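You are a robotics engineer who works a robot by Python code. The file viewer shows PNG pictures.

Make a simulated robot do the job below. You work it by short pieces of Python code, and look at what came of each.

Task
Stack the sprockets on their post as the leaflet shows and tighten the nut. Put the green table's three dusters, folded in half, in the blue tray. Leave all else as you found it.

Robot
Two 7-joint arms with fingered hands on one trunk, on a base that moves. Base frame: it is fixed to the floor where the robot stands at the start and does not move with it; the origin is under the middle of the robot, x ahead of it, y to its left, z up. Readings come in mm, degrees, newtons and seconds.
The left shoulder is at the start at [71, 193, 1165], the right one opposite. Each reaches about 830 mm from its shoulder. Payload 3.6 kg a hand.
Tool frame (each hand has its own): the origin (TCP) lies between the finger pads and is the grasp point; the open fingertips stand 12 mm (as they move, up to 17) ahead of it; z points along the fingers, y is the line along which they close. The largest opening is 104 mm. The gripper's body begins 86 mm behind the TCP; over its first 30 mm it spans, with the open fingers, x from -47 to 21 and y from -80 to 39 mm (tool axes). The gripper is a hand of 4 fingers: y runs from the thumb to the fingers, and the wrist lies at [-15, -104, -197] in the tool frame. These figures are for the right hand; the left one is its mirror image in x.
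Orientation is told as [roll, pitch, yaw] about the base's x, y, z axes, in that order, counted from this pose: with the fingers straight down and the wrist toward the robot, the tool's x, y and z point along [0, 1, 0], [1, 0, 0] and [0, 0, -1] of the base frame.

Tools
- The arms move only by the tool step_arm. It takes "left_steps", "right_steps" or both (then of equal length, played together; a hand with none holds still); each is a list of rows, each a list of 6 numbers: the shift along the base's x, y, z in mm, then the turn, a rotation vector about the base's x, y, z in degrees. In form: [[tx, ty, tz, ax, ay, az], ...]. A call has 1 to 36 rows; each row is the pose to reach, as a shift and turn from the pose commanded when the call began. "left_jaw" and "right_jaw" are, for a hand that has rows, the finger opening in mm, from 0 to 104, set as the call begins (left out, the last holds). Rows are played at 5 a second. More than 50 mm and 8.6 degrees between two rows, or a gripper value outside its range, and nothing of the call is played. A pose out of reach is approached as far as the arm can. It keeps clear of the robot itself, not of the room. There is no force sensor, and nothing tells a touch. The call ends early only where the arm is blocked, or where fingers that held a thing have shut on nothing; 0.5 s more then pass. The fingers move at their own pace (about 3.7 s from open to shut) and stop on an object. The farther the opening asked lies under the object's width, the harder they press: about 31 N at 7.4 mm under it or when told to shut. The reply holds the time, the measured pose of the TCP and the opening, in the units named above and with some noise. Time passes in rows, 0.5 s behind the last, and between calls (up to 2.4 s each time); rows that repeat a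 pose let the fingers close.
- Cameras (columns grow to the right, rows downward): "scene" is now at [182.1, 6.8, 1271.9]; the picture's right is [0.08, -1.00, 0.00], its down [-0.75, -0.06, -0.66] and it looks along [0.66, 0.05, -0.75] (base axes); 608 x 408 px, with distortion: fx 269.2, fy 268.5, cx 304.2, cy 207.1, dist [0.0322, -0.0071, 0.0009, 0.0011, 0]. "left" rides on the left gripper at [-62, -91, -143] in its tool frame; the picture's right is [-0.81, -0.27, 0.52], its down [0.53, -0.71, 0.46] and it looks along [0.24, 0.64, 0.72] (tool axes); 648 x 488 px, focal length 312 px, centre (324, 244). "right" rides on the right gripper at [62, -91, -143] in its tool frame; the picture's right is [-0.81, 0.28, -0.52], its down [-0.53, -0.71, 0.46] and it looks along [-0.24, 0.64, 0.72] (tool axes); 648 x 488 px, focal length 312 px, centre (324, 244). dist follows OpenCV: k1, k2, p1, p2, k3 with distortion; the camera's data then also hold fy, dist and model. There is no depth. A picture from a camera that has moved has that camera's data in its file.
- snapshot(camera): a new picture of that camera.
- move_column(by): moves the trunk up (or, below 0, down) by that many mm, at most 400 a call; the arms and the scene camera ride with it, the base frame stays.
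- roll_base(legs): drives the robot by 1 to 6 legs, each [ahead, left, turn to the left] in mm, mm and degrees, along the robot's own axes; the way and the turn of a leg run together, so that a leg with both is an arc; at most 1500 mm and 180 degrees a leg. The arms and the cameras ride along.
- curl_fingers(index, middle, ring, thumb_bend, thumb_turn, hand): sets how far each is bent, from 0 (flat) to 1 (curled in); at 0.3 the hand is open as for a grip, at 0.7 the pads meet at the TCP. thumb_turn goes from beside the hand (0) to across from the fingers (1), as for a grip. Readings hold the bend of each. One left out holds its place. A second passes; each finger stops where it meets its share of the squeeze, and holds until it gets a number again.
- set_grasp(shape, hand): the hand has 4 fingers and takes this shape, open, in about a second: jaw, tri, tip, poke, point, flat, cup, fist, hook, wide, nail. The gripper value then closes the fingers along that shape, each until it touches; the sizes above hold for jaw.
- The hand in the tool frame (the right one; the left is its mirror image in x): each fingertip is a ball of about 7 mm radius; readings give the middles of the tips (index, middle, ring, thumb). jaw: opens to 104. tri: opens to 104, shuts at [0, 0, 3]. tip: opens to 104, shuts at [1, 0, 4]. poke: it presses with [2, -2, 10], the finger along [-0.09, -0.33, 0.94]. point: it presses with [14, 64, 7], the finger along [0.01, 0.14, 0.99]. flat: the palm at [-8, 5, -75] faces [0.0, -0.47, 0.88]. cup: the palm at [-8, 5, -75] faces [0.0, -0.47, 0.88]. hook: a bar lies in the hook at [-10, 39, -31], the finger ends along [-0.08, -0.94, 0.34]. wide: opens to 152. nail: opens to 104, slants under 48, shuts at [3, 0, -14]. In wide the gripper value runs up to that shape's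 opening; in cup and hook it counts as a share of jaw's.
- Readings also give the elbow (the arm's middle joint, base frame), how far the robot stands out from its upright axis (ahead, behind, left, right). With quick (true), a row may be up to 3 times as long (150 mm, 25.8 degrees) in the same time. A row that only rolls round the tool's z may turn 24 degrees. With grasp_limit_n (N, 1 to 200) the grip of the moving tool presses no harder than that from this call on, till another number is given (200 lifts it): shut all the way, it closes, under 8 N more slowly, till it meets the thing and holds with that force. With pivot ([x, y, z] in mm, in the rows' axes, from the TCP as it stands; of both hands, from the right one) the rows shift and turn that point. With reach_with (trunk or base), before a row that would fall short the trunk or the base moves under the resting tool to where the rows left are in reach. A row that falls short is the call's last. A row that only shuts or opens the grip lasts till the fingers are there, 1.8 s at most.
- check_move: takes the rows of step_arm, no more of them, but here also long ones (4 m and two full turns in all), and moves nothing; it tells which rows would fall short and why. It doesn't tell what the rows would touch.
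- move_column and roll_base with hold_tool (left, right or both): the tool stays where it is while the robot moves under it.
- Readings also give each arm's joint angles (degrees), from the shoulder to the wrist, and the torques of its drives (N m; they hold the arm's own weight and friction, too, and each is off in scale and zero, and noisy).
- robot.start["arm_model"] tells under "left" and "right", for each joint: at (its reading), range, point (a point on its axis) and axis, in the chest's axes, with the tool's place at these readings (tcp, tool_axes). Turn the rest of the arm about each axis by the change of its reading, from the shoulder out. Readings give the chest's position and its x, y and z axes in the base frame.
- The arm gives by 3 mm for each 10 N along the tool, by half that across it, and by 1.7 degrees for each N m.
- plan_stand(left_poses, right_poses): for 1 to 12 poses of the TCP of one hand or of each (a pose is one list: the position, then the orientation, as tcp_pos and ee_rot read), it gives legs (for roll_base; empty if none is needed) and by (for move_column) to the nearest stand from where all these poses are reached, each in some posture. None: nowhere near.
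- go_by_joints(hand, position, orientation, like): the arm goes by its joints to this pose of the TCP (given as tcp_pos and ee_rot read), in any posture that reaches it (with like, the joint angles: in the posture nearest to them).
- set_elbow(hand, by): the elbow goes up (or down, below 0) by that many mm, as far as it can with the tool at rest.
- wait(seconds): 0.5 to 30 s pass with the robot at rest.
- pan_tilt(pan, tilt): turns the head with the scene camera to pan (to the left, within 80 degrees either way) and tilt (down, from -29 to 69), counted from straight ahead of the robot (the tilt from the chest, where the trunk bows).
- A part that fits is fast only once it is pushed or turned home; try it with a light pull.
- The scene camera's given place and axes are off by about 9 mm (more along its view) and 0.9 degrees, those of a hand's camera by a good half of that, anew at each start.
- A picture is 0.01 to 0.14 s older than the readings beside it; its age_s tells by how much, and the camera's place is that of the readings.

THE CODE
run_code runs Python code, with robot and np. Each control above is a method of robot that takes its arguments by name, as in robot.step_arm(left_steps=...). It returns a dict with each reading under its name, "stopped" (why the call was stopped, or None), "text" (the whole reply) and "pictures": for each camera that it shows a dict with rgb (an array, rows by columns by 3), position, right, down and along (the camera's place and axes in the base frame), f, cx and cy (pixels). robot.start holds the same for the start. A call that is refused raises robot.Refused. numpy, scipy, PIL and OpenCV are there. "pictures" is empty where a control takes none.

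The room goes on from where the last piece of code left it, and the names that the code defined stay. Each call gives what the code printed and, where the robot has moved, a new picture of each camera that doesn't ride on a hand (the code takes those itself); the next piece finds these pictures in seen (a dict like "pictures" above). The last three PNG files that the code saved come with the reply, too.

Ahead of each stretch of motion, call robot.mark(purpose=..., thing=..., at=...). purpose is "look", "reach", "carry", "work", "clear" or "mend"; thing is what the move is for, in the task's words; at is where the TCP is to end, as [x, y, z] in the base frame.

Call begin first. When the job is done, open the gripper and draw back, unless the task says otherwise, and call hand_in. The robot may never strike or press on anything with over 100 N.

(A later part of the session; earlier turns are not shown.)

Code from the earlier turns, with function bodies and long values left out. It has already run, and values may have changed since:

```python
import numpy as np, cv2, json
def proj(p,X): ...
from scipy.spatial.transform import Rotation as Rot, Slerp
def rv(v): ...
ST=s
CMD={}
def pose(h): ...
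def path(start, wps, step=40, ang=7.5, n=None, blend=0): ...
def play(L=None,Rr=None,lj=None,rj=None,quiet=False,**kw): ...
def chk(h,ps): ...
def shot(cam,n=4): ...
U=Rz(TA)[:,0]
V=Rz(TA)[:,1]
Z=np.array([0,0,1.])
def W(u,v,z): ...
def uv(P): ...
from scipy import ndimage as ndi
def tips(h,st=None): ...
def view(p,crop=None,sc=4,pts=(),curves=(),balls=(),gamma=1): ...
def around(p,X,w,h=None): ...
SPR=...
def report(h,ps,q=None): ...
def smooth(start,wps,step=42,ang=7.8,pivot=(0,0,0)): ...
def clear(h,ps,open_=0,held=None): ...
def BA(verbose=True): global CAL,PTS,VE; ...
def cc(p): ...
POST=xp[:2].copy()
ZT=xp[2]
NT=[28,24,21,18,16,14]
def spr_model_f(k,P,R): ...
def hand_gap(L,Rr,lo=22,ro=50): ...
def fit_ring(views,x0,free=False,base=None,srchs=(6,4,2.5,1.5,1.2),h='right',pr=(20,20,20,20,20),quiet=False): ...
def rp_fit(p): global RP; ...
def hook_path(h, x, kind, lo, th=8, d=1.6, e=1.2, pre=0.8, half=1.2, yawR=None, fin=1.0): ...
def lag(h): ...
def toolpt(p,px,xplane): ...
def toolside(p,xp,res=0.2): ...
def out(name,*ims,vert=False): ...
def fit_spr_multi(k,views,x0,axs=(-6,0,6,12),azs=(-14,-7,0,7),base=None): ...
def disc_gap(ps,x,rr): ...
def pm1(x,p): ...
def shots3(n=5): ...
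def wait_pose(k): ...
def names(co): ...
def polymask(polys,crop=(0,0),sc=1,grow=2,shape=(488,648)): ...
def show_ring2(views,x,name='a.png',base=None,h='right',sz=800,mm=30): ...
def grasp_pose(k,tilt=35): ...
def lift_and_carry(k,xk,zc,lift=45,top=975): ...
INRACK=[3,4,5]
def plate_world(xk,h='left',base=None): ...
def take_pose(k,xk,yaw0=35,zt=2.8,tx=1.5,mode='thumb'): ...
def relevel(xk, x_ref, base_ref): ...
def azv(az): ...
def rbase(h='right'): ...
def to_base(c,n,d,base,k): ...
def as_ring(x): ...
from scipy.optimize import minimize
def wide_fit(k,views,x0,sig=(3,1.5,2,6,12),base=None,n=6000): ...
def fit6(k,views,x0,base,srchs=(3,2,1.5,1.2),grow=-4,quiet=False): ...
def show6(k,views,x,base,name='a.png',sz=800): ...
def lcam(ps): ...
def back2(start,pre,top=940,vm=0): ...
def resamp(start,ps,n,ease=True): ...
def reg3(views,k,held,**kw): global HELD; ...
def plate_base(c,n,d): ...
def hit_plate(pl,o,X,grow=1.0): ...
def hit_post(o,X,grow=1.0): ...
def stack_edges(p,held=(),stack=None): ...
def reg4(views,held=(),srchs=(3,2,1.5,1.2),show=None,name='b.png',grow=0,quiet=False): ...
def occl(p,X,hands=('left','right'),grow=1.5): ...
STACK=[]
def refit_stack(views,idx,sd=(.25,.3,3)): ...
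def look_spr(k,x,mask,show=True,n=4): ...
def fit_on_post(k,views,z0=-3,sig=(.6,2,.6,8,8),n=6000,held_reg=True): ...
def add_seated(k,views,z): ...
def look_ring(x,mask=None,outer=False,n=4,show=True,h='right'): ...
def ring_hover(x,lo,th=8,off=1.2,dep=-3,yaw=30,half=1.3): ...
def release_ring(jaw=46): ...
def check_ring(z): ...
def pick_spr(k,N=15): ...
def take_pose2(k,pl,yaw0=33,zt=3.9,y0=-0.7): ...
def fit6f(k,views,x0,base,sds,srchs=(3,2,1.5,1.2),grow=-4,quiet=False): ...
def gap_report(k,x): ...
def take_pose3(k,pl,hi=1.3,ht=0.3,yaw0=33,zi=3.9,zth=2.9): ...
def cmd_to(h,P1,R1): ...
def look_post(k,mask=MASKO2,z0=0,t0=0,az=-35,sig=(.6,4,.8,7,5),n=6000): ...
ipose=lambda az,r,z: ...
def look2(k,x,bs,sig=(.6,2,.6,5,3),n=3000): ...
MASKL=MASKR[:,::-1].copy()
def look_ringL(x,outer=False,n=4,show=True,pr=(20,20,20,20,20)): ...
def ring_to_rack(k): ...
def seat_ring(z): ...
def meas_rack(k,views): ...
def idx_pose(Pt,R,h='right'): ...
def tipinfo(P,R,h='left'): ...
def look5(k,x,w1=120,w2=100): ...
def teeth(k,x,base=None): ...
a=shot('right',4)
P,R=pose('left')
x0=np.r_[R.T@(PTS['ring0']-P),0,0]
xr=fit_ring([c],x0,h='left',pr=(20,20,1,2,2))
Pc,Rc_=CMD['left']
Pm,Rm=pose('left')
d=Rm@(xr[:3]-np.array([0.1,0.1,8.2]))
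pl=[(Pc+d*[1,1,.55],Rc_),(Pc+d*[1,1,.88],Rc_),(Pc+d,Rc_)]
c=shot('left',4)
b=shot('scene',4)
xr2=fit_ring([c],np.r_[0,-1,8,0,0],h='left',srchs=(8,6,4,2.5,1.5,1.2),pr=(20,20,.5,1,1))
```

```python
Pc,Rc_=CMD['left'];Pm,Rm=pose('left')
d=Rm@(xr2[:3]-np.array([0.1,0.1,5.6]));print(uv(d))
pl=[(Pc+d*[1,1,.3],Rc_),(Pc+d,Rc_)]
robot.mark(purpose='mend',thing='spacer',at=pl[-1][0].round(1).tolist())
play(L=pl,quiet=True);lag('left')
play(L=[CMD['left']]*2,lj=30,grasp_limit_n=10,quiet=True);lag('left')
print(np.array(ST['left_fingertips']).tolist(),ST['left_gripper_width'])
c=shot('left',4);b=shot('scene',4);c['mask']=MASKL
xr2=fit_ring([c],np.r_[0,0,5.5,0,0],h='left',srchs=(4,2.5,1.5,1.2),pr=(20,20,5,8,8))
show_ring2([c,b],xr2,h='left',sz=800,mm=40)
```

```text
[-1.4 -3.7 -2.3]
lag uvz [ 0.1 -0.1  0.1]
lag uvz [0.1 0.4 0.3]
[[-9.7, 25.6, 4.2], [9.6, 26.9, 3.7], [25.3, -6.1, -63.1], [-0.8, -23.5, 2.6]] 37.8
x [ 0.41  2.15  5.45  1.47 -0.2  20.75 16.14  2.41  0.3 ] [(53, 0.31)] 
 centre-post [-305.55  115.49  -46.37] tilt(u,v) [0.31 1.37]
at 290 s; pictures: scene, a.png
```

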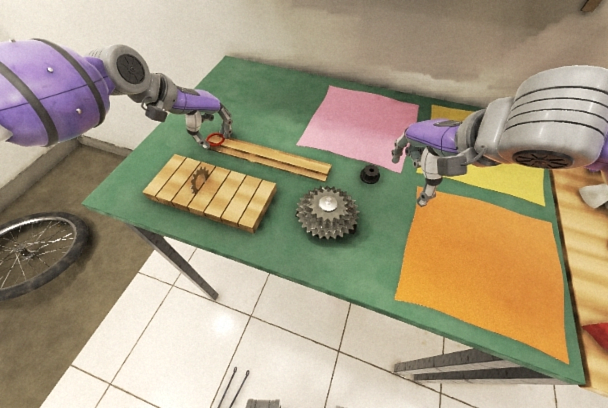

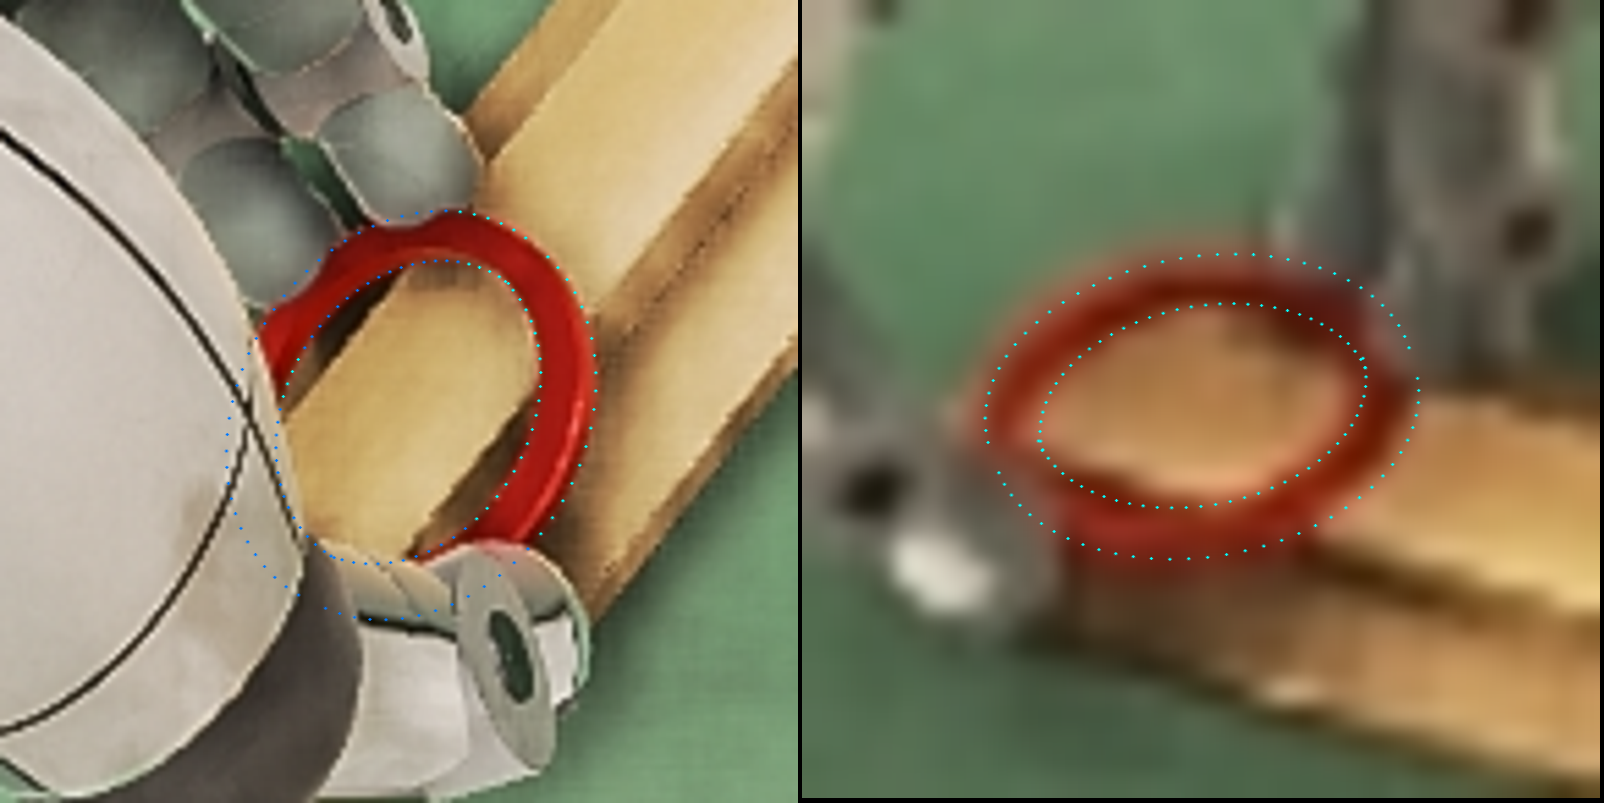

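```python
lo=azv(130)
H=ring_hover(xr2,lo,th=10.5,off=1.2,dep=-2.5,yaw=-30)
Pc,Rc_=CMD['left'];sl=Slerp([0,1],Rot.from_matrix([Rc_,H[1]]))
p1=[(Pc+Z*8,Rc_),(Pc+Z*24,Rc_)]
p2=smooth(p1[-1],[(W(620,105,880),sl(.2).as_matrix()),(W(760,50,912),sl(.65).as_matrix()),(H[0]+Z*27-U*8+V*3,H[1]),(H[0]+Z*12,H[1])],step=38)+[(H[0]+Z*4,H[1]),H]
clear('left',p2,38);report('left',p1+p2);hand_gap(p2,[CMD['right']],38,80)
o=chk('left',p1+p2)
assert 'every row' in o['text']
robot.mark(purpose='carry',thing='spacer',at=H[0].round(1).tolist())
play(L=p1+p2);lag('left');print(np.array(ST['left_fingertips']).tolist(),ST['left_gripper_width'])
xr3,a,c=look_ringL(xr2)
```

```text
clear hand-rack 57 hand-table 53 hand-post 7 | disc-rack 999 disc-post 999
n 14 worst 0.1 margin 17 q [103.  34. -96. 127.  33. -68.  54.] maxdq 10.0 elb [ 552. -197. 1091.] min elb z 1091.0
hand gap 68
every row is in reach
left fingertips at the last pose, as now bent (base frame): [[882.0, -109.0, 869.0], [868.0, -97.0, 872.0], [843.0, -124.0, 940.0], [844.0, -143.0, 869.0]]
t 293.1 stopped None base [899.9, -566.1, 96.8] chest [895.0, -510.2, 1175.0]
left [858.2, -123.5, 872.7] [10.5, -3.1, 51.7] w 34.7 q [102.4, 34.6, -94.7, 126.5, 33.1, -68.7, 53.2] elb [519.0, -273.0, 1088.0]
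lag uvz [-0.6  0.2 -0.4]
[[-8.8, 24.9, 3.7], [8.9, 25.3, 4.0], [25.1, -3.7, -65.3], [-0.4, -23.6, 3.4]] 34.7
left shift [-0.3  0.2] 125 res 0.37
right shift [-0.3  0.4] 144 res 0.24
x [ 0.64  0.8   5.58  0.32  0.8  20.75 16.14  2.41  0.55  0.  ] [(55, 0.25), (119, 0.43)] 
 centre-post [-0.54 -1.65  6.16] tilt(u,v) [ 8.32 -8.01]
at 293 s; pictures: scene, a.png
```

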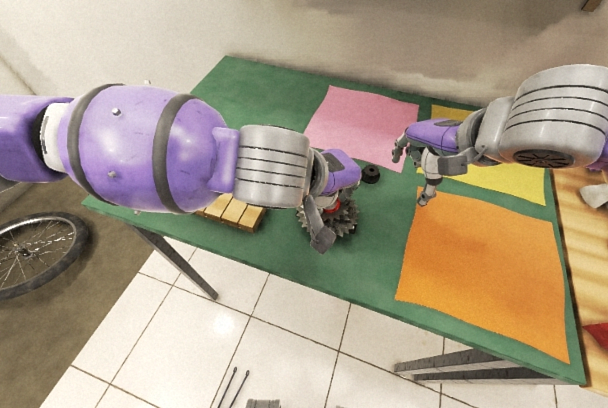

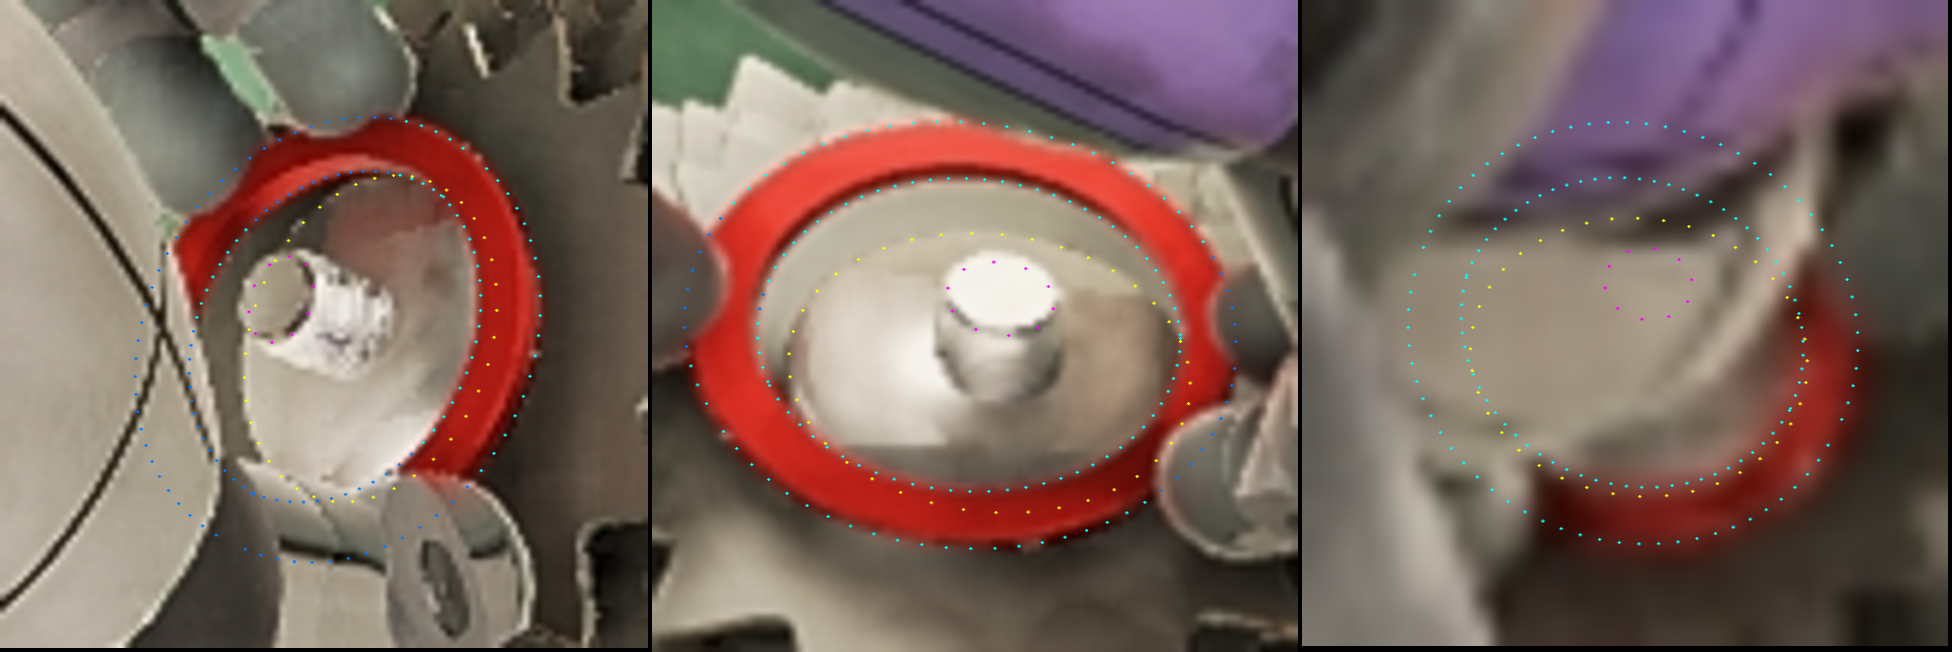

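```python
hp=hook_path('left',xr3,'ring',azv(131),11)['ps']
print(tipinfo(*hp(11,0,1.7)))
pl=[hp(11,1.3,-.8),hp(11,1.3,.9),hp(11,1.1,1.7),hp(11,.3,1.8),hp(11,-.5,1.8)]
robot.mark(purpose='carry',thing='spacer',at=pl[-1][0].round(1).tolist())
play(L=pl,quiet=True);lag('left');print(np.array(ST['left_fingertips']).tolist(),ST['left_gripper_width'])
xr4,a,c=look_ringL(xr3)
def ringinfo(x):
    P,R=pose('left');cw=P+R@x[:3];nw=-(R@rv([x[3],x[4],0]))[:,2]
    lo=nw*[1,1,0];t=np.degrees(np.arcsin(np.linalg.norm(lo)));lo/=np.linalg.norm(lo);d=cw-W(*POST,ZT)
    print('tilt %.1f low az %.0f offset along %.2f across %.2f depth %.2f'%(t,np.degrees(np.arctan2(lo@U,lo@V)),d@lo,d@np.cross(lo,Z),1.2+16.2*np.sin(np.radians(t))-d[2]))
ringinfo(xr4)
```

```text
[[25.9, 3.8], [25.6, 6.6], [24.5, 3.5]]
lag uvz [ 0.4 -0.8  1.3]
[[-9.1, 24.4, 3.9], [8.9, 25.3, 4.0], [25.1, -3.7, -65.3], [-0.4, -23.6, 3.4]] 34.7
left shift [-0.9  0.9] 122 res 0.47
right shift [-0.6 -0.5] 137 res 0.44
x [ 0.29  1.3   6.1   0.45  0.6  20.75 16.14  2.41  0.57 -0.01] [(56, 0.29), (115, 0.42)] 
 centre-post [ 1.13 -0.3   3.7 ] tilt(u,v) [ 7.94 -7.3 ]
tilt 10.9 low az 133 offset along 1.03 across -0.55 depth 0.55
at 295 s; pictures: scene, a.png
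```

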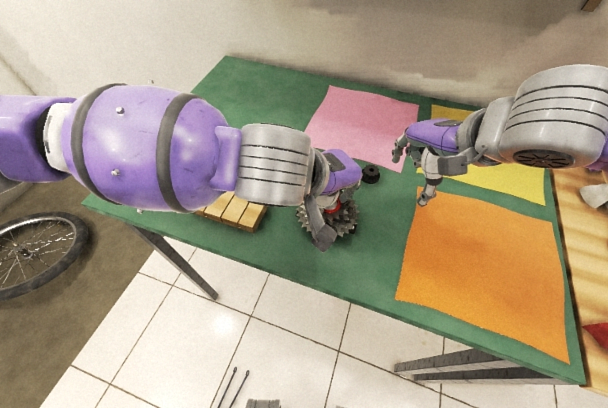

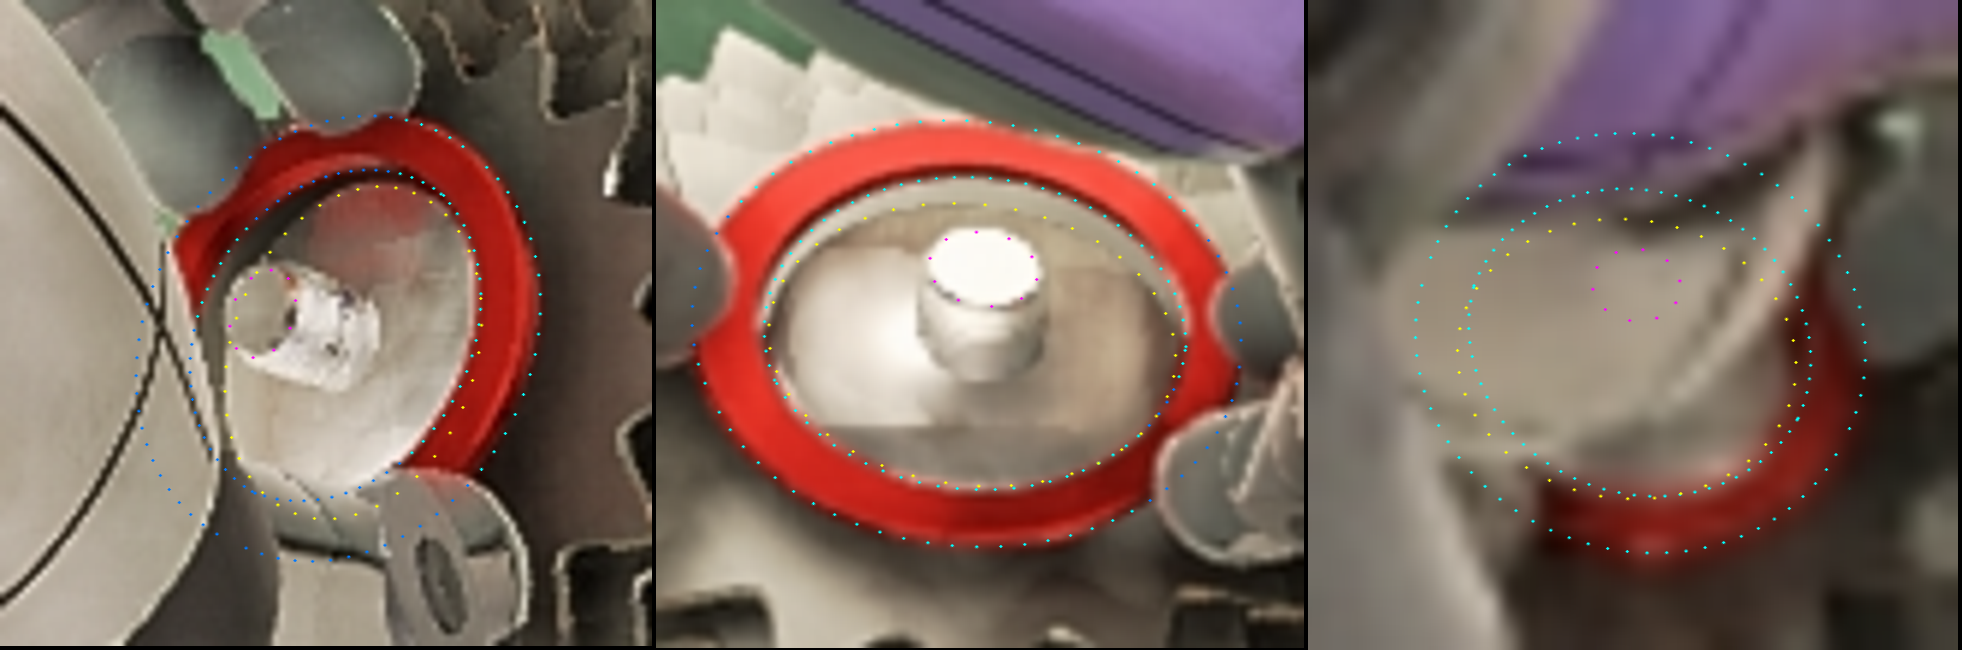

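```python
print((tips('left')[:,2]-ZT).round(1))
Pc,Rc_=CMD['left'];d=-azv(133)*1.2+azv(223)*0.5-Z*0.8
play(L=[(Pc+d*[.3,.3,1],Rc_),(Pc+d,Rc_)],quiet=True);lag('left');print(np.array(ST['left_fingertips']).tolist(),ST['left_gripper_width'])
xr4,a,c=look_ringL(xr4);ringinfo(xr4);print((tips('left')[:,2]-ZT).round(1))
```

```text
[ 5.4  8.4 78.   5. ]
lag uvz [ 1.3 -0.8  1.9]
[[-9.1, 24.4, 3.9], [8.9, 25.3, 4.0], [25.1, -3.7, -65.3], [-0.4, -23.6, 3.4]] 34.7
left shift [-1.  1.] 116 res 0.50
right shift [-0.7 -0.2] 135 res 0.48
x [ 0.13  0.92  5.5   1.11  1.12 20.75 16.14  2.41  0.6   0.25] [(55, 0.23), (113, 0.37)] 
 centre-post [ 0.79 -0.33  4.04] tilt(u,v) [ 8.63 -6.93]
tilt 11.1 low az 129 offset along 0.83 across -0.24 depth 0.29
[ 5.2  8.2 77.8  4.8]
at 295 s; pictures: scene, a.png
```

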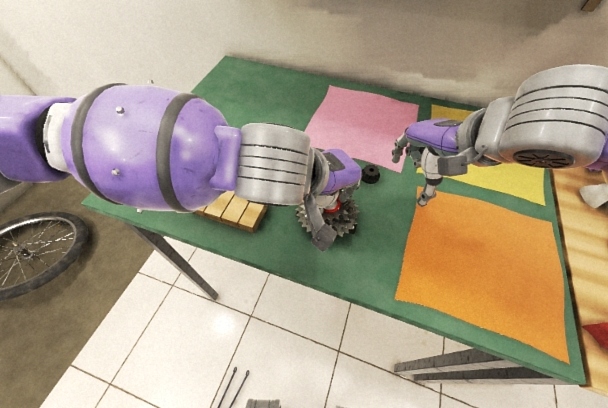

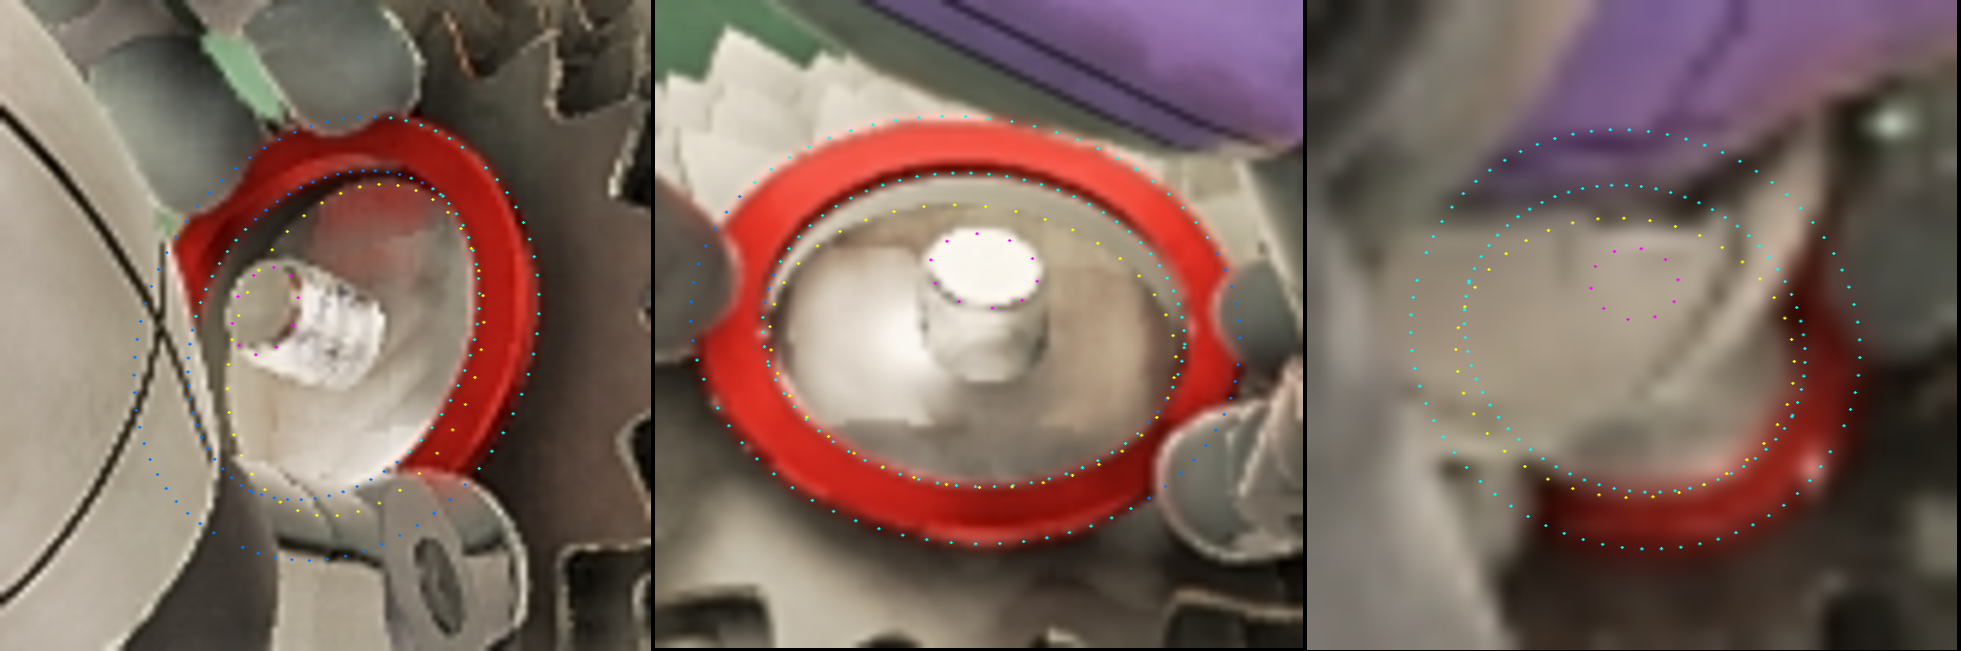

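```python
Pc,Rc_=CMD['left'];Pm,Rm=pose('left');T=tips('left');pv=T[3]+(Pc-Pm)
e=(T[0]-T[3])*[1,1,0];e/=np.linalg.norm(e)
Rq=rv(np.cross(Z,e)*1.4+np.cross(Z,azv(131))*1.5)
P1=pv+Rq@(Pc-pv)+Z*1.0;R1=Rq@Rc_
play(L=[(P1,R1)]*1,quiet=True);lag('left');print(np.array(ST['left_fingertips']).tolist(),ST['left_gripper_width'])
xr4,a,c=look_ringL(xr4);ringinfo(xr4);print((tips('left')[:,2]-ZT).round(1))
```

```text
lag uvz [ 1.1 -0.2  1.5]
[[-9.1, 24.4, 3.9], [8.9, 25.3, 4.0], [25.1, -3.7, -65.3], [-0.4, -23.6, 3.4]] 34.3
left shift [-0.5  0.3] 103 res 0.40
right shift [-0.9 -0.3] 125 res 0.49
x [ 0.2   1.05  6.05  0.68  0.73 20.75 16.14  2.41  0.6   0.26] [(58, 0.24), (106, 0.42)] 
 centre-post [0.44 0.45 3.62] tilt(u,v) [10.   -6.92]
tilt 12.3 low az 125 offset along 0.11 across -0.62 depth 1.02
[ 4.5  8.  78.3  5.4]
at 296 s; pictures: scene, a.png
```

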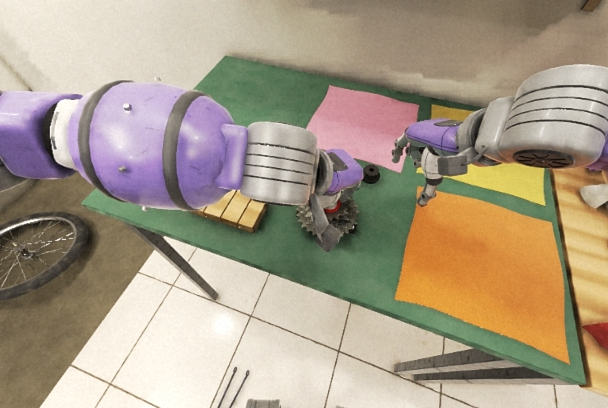

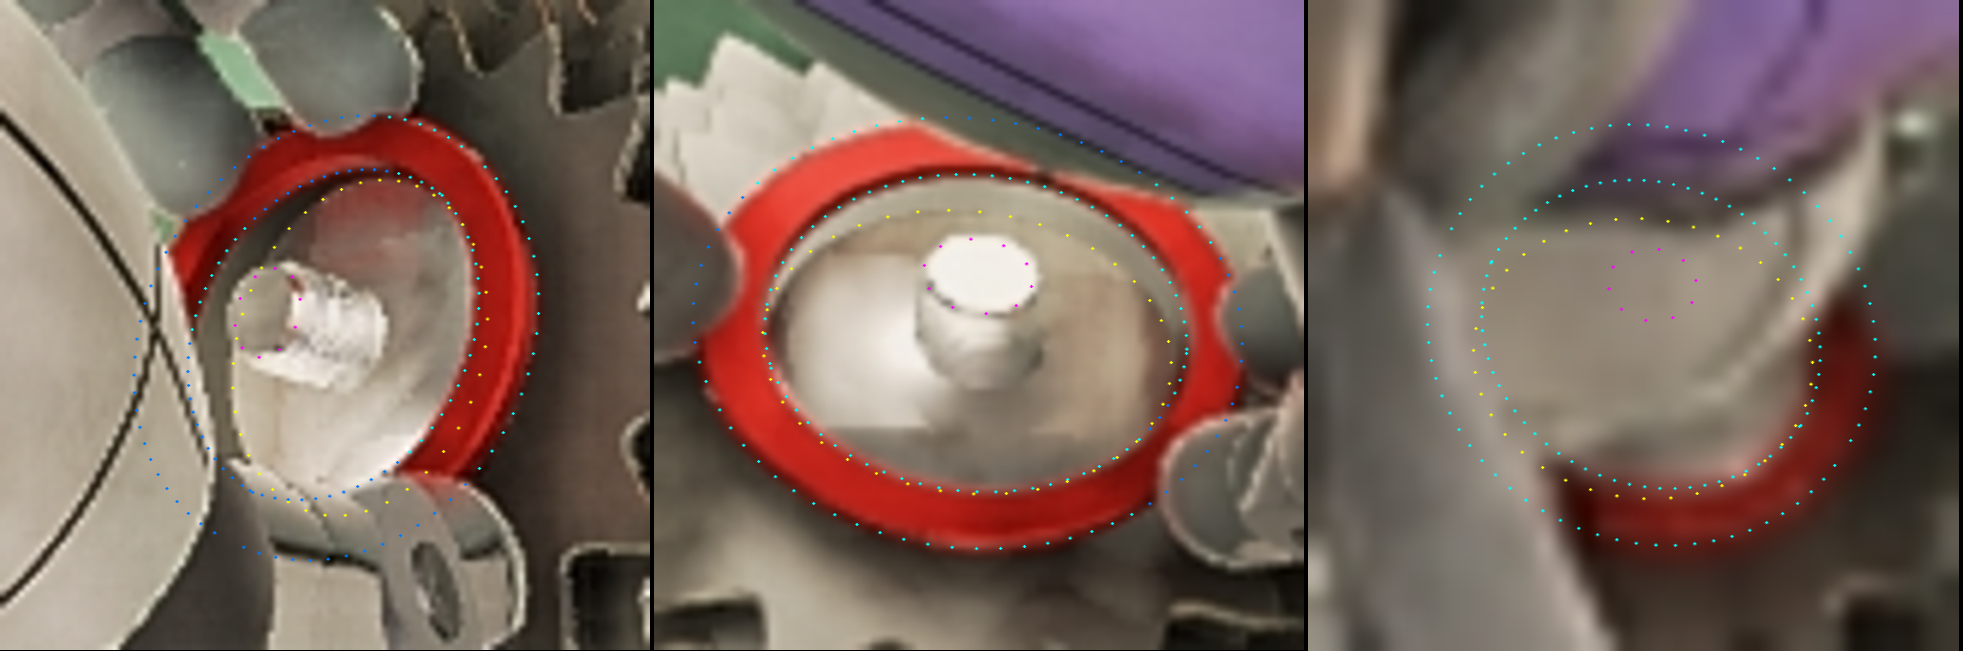

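```python
Pc,Rc_=CMD['left']
robot.mark(purpose='clear',thing='spacer',at=(Pc+Z*2).round(1).tolist())
play(L=[(Pc,Rc_),(Pc+Z*2,Rc_)],lj=48,quiet=True);lag('left')
a=shot('right',4);c=shot('left',4)
out('b.png',*[view(cc(p),around(cc(p),W(*POST,ZT),w_),450/w_) for p,w_ in ((a,60),(c,75))])
```

```text
lag uvz [-0.3 -0.1 -0.3]
at 298 s; pictures: scene, b.png
```

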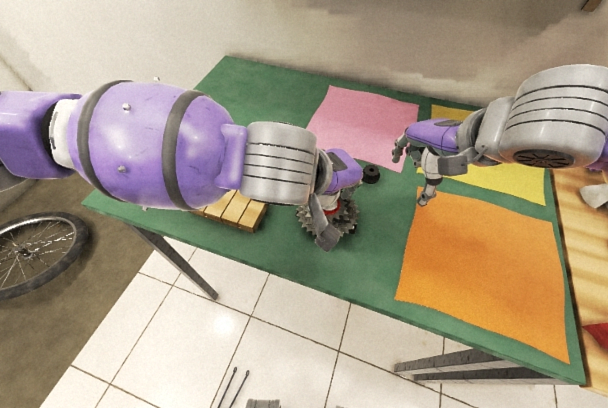

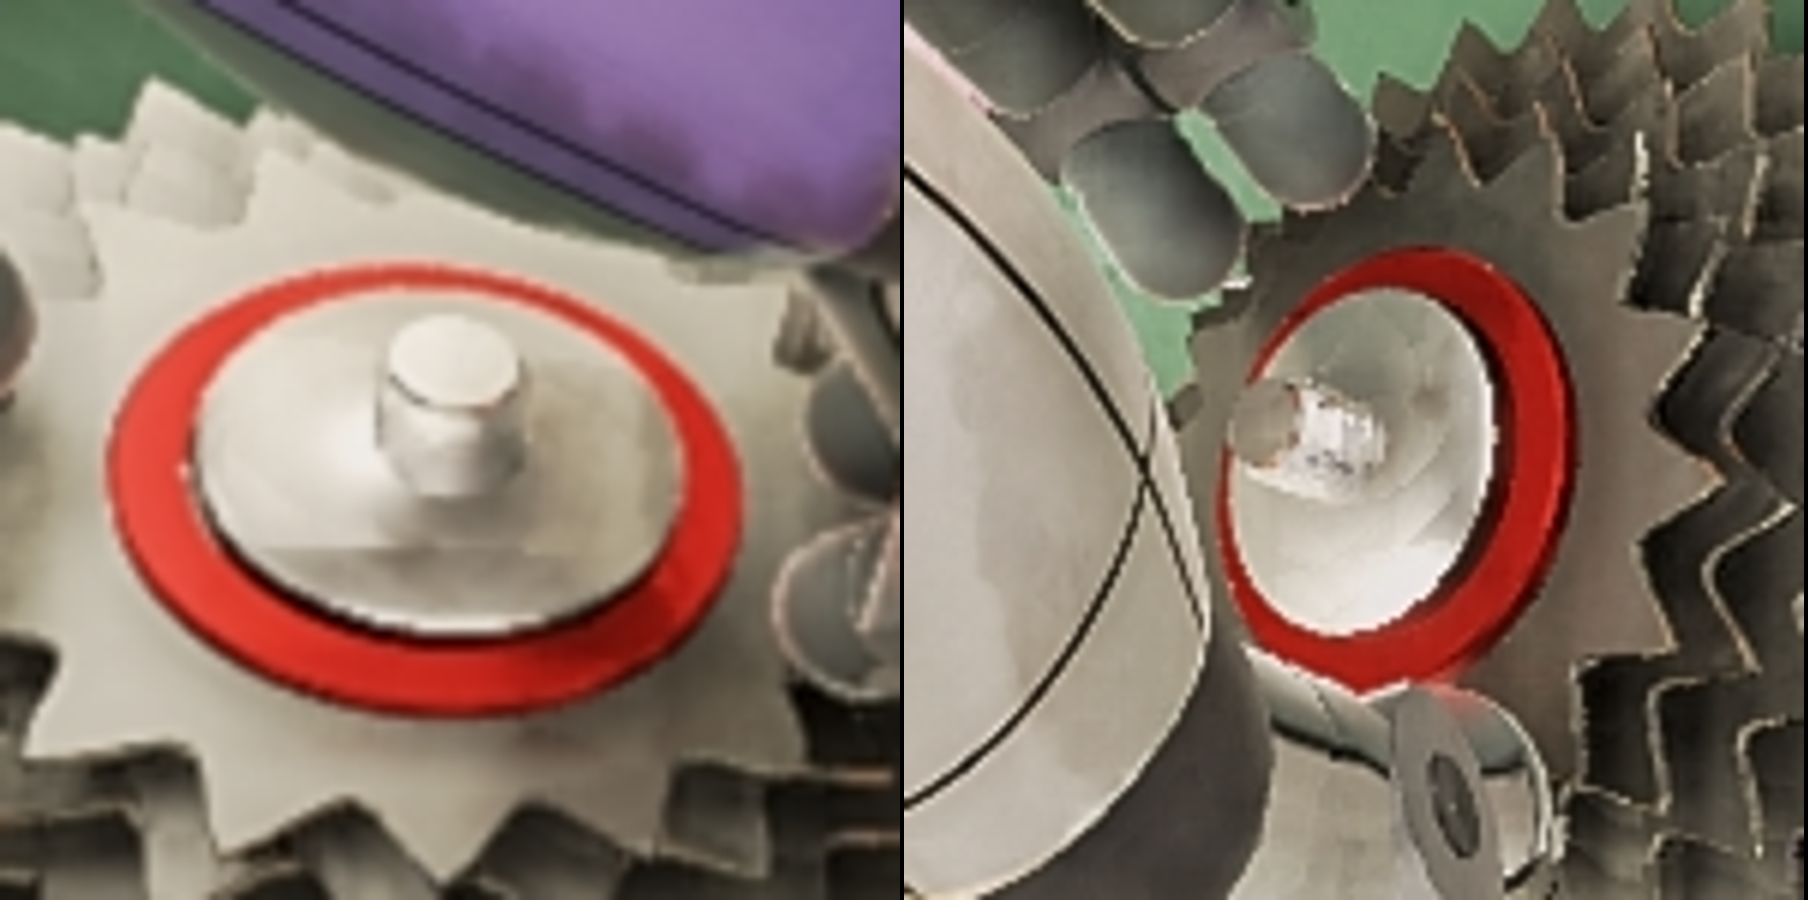

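```python
SPR[5].update(u=608.2,v=-18.3,z=836.1,rc=25)
k=5;pre=wait_pose(k);Pg,Rg,ct=grasp_pose(k)
Pc,Rc_=CMD['left'];sl=Slerp([0,1],Rot.from_matrix([Rc_,pre[1]]));b_=uv(pre[0])
up=[(Pc+Z*22,Rc_)]
L_=smooth(up[0],[(W(840,-5,912),sl(.15).as_matrix()),(W((b_[0]+850)/2-10,-35,930),sl(.65).as_matrix()),pre],step=40)
INRACK[:]=[5];clear('left',L_,40);report('left',up+L_+[(Pg,Rg)])
o=chk('left',up+L_);assert 'every row' in o['text']
robot.mark(purpose='reach',thing='sprocket 6',at=Pg.round(1).tolist())
play(L=up+L_[:1],quiet=True)
play(L=L_[1:],lj=18)
a,b,c=seat_ring(-3.7)
```

```text
clear hand-rack 44 hand-table 86 hand-post 30 | disc-rack 999 disc-post 999
n 11 worst 0.1 margin 10 q [ 112.   77. -108.  107.  132.  -35. -119.] maxdq 30.0 elb [ 454. -396. 1146.] min elb z 1103.0
every row is in reach
left fingertips at the last pose, as now bent (base frame): [[625.0, -157.0, 892.0], [626.0, -143.0, 902.0], [585.0, -158.0, 960.0], [562.0, -142.0, 898.0]]
t 300.7 stopped None base [899.9, -566.1, 96.8] chest [895.3, -510.4, 1175.6]
left [593.3, -147.9, 900.0] [35.2, -0.1, -8.1] w 16.8 q [110.3, 84.9, -100.0, 114.4, 126.3, -40.1, -112.5] elb [389.0, -497.0, 1153.0]
right shift [-0.8  1.1] 279 res 0.34
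scene shift [-0.2  0.3] 382 res 0.28
left shift [-0.7 -0.1] 205 res 0.40
x [ 0.04 -0.09  0.09 -0.57 -0.83 20.75 16.14  2.41  0.06  0.31  0.16] [(72, 0.1), (72, 0.1), (49, 0.39)] 
 centre-post [-0.04 -0.09 -3.79] tilt(u,v) [-0.83 -0.57]
at 301 s; pictures: scene, a.png
```

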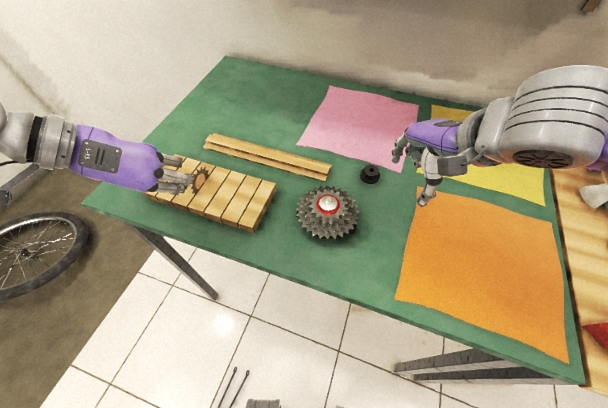

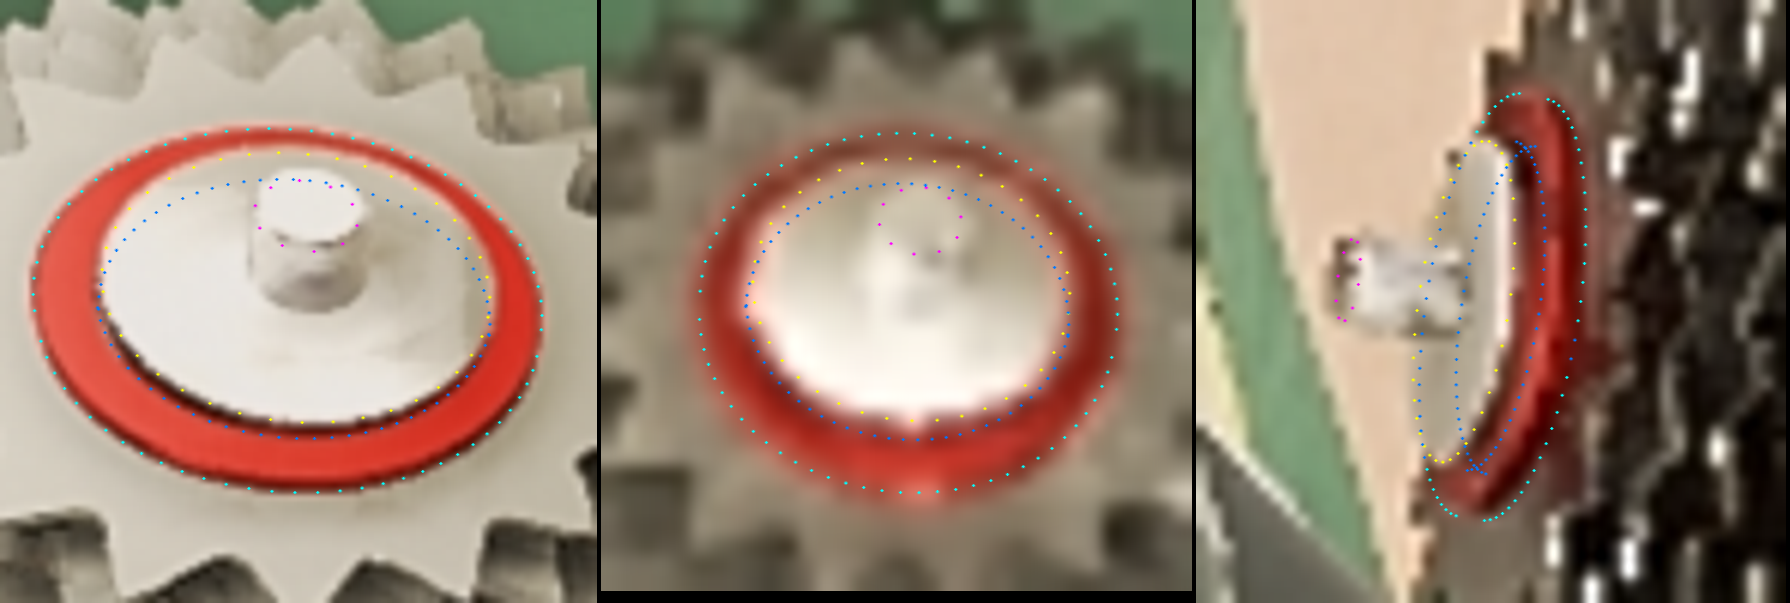

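```python
x=meas_rack(5,[c,b,a])
```

```text
-25.36 [ 1.4  1.4 26.5 -4.4 -1.5 14.5]
-25.31 [ 0.5  0.8 27.  -1.9 -1.2 19.9]
-25.31 [ 0.5  0.8 27.  -1.9 -1.2 19.9]
x [ 0.65  1.44 27.94 -4.98  1.08 12.59] [(66, 0.3), (67, 0.22), (0, None)] sd [0.07 0.05 0.11 0.16 0.19 0.24] 
 centre-post [-257.06  -18.9   -24.46] tilt(u,v) deg [-57.07   3.73]
[609.6 -18.3 836.8]
at 301 s; pictures: b.png
```

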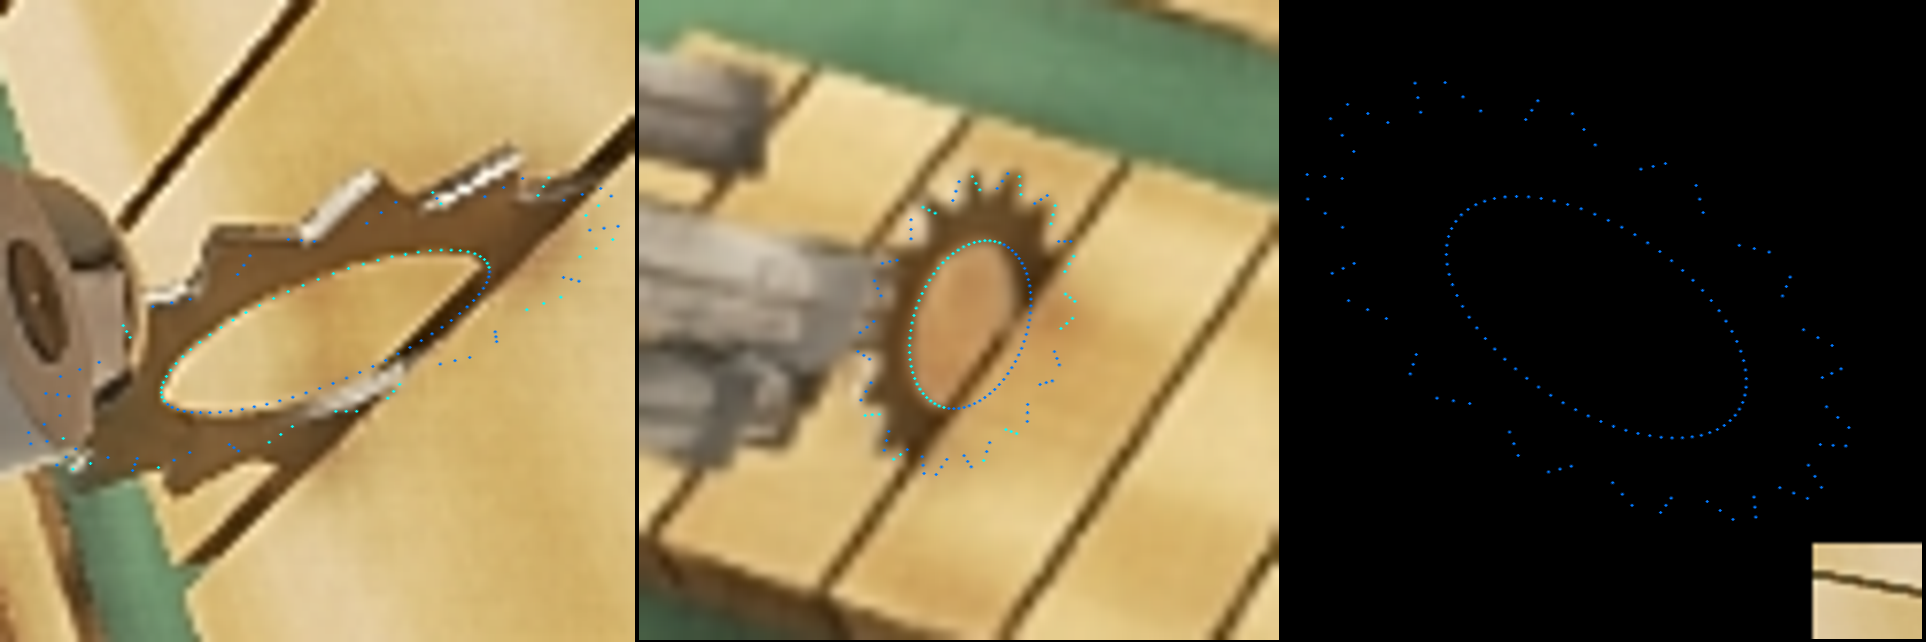

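```python
Pg,Rg,ct=grasp_pose(5)
vs=[cc(p) for p in (c,b)]
Gs=[np.minimum(np.sqrt(sum(ndi.gaussian_gradient_magnitude(np.asarray(p['rgb'],float)[...,ch],1.0)**2 for ch in range(3))),25) for p in (c,b)]
res=[]
nt0=NT[5]
for nt in (13,14,15,16):
    NT[5]=nt;f=spr_model_f(5,Pg,Rg);f.N=nt
    def sc(y):
        x=np.r_[y[:7],8.54,16.19];s=0
        for p,G in zip(vs,Gs):
            X=f(x,p)[0];q=proj(p,X);ok=(X[:,2]>824);s+=ndi.map_coordinates(G,[q[ok,1],q[ok,0]],order=1).mean()
        return -s+((y[3:5]/3)**2).sum()*.3
    O=[]
    for ph in np.linspace(0,360/nt,5)[:-1]:
        for r0 in (31.5,33.5):
            y=np.r_[0.6,.8,28,0,0,ph,r0];O.append(minimize(sc,y,method='Nelder-Mead',options=dict(maxfev=700,initial_simplex=np.vstack([y,y+np.diag([1,1,1,2,2,3.,1])]))))
    o=min(O,key=lambda o:o.fun);print(nt,round(o.fun,2),o.x.round(1));res.append((o.fun,nt,o.x))
_,nt,y=min(res,key=lambda t:t[0]);NT[5]=nt
for p in (c,b): p.pop('sok',None)
show6(5,[c,b],np.r_[y,8.54,16.19],(Pg,Rg),'b.png',sz=800);print(uv(Pg+Rg@y[:3]))
```

```text
13 -46.63 [-0.1  0.4 28.2  0.6  1.9  4.7 32. ]
14 -46.73 [ 0.1  0.4 28.  -0.1  1.9  6.1 32.5]
15 -46.3 [-0.1  0.3 28.2  0.9  2.8 -1.7 32.8]
16 -46.21 [-0.   0.3 27.9  0.4  2.4 13.2 32.6]
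[608.6 -18.8 836.4]
at 301 s; pictures: b.png
```

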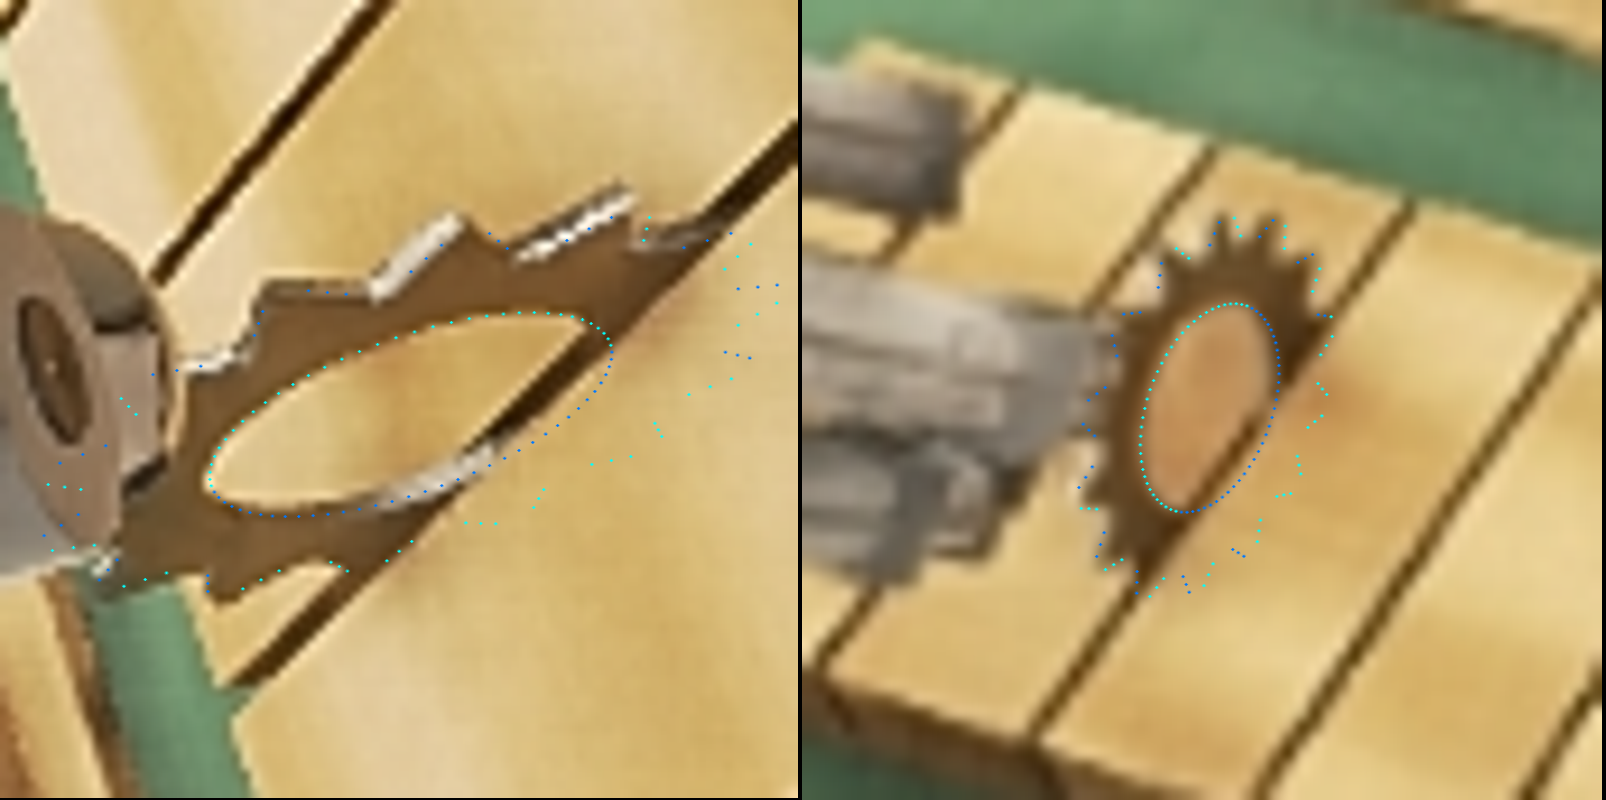

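```python
NT[5]=14
SPR[5].update(u=608.7,v=-18.7,z=836.4,rc=22.5)
Pg,Rg,ct=grasp_pose(5,40);INRACK[:]=[5]
ps=path(CMD['left'],[(Pg-Rg[:,2]*18,Rg,18),(Pg,Rg,10)])
o=chk('left',ps);assert 'every row' in o['text']
robot.mark(purpose='reach',thing='sprocket 6',at=Pg.round(1).tolist())
play(L=ps,quiet=True)
play(L=[CMD['left']]*2,lj=0,grasp_limit_n=14,quiet=True)
lag('left');print(np.array(ST['left_fingertips']).tolist(),ST['left_gripper_width'])
c=shot('left',3);b=shot('scene',3)
cen=W(608.7,-18.7,836.4)
out('b.png',view(cc(c),around(cc(c),cen,110),4),view(cc(b),around(cc(b),cen,50),8.8))
```

```text
every row is in reach
left fingertips at the last pose, as now bent (base frame): [[614.0, -125.0, 847.0], [615.0, -113.0, 859.0], [589.0, -135.0, 914.0], [581.0, -116.0, 854.0]]
lag uvz [ 0.4 -0.  -0.2]
[[-10.0, 4.1, 4.2], [9.2, 4.6, 2.5], [24.8, -6.6, -58.1], [-0.3, -7.6, 3.4]] 0.0
at 303 s; pictures: scene, b.png
```

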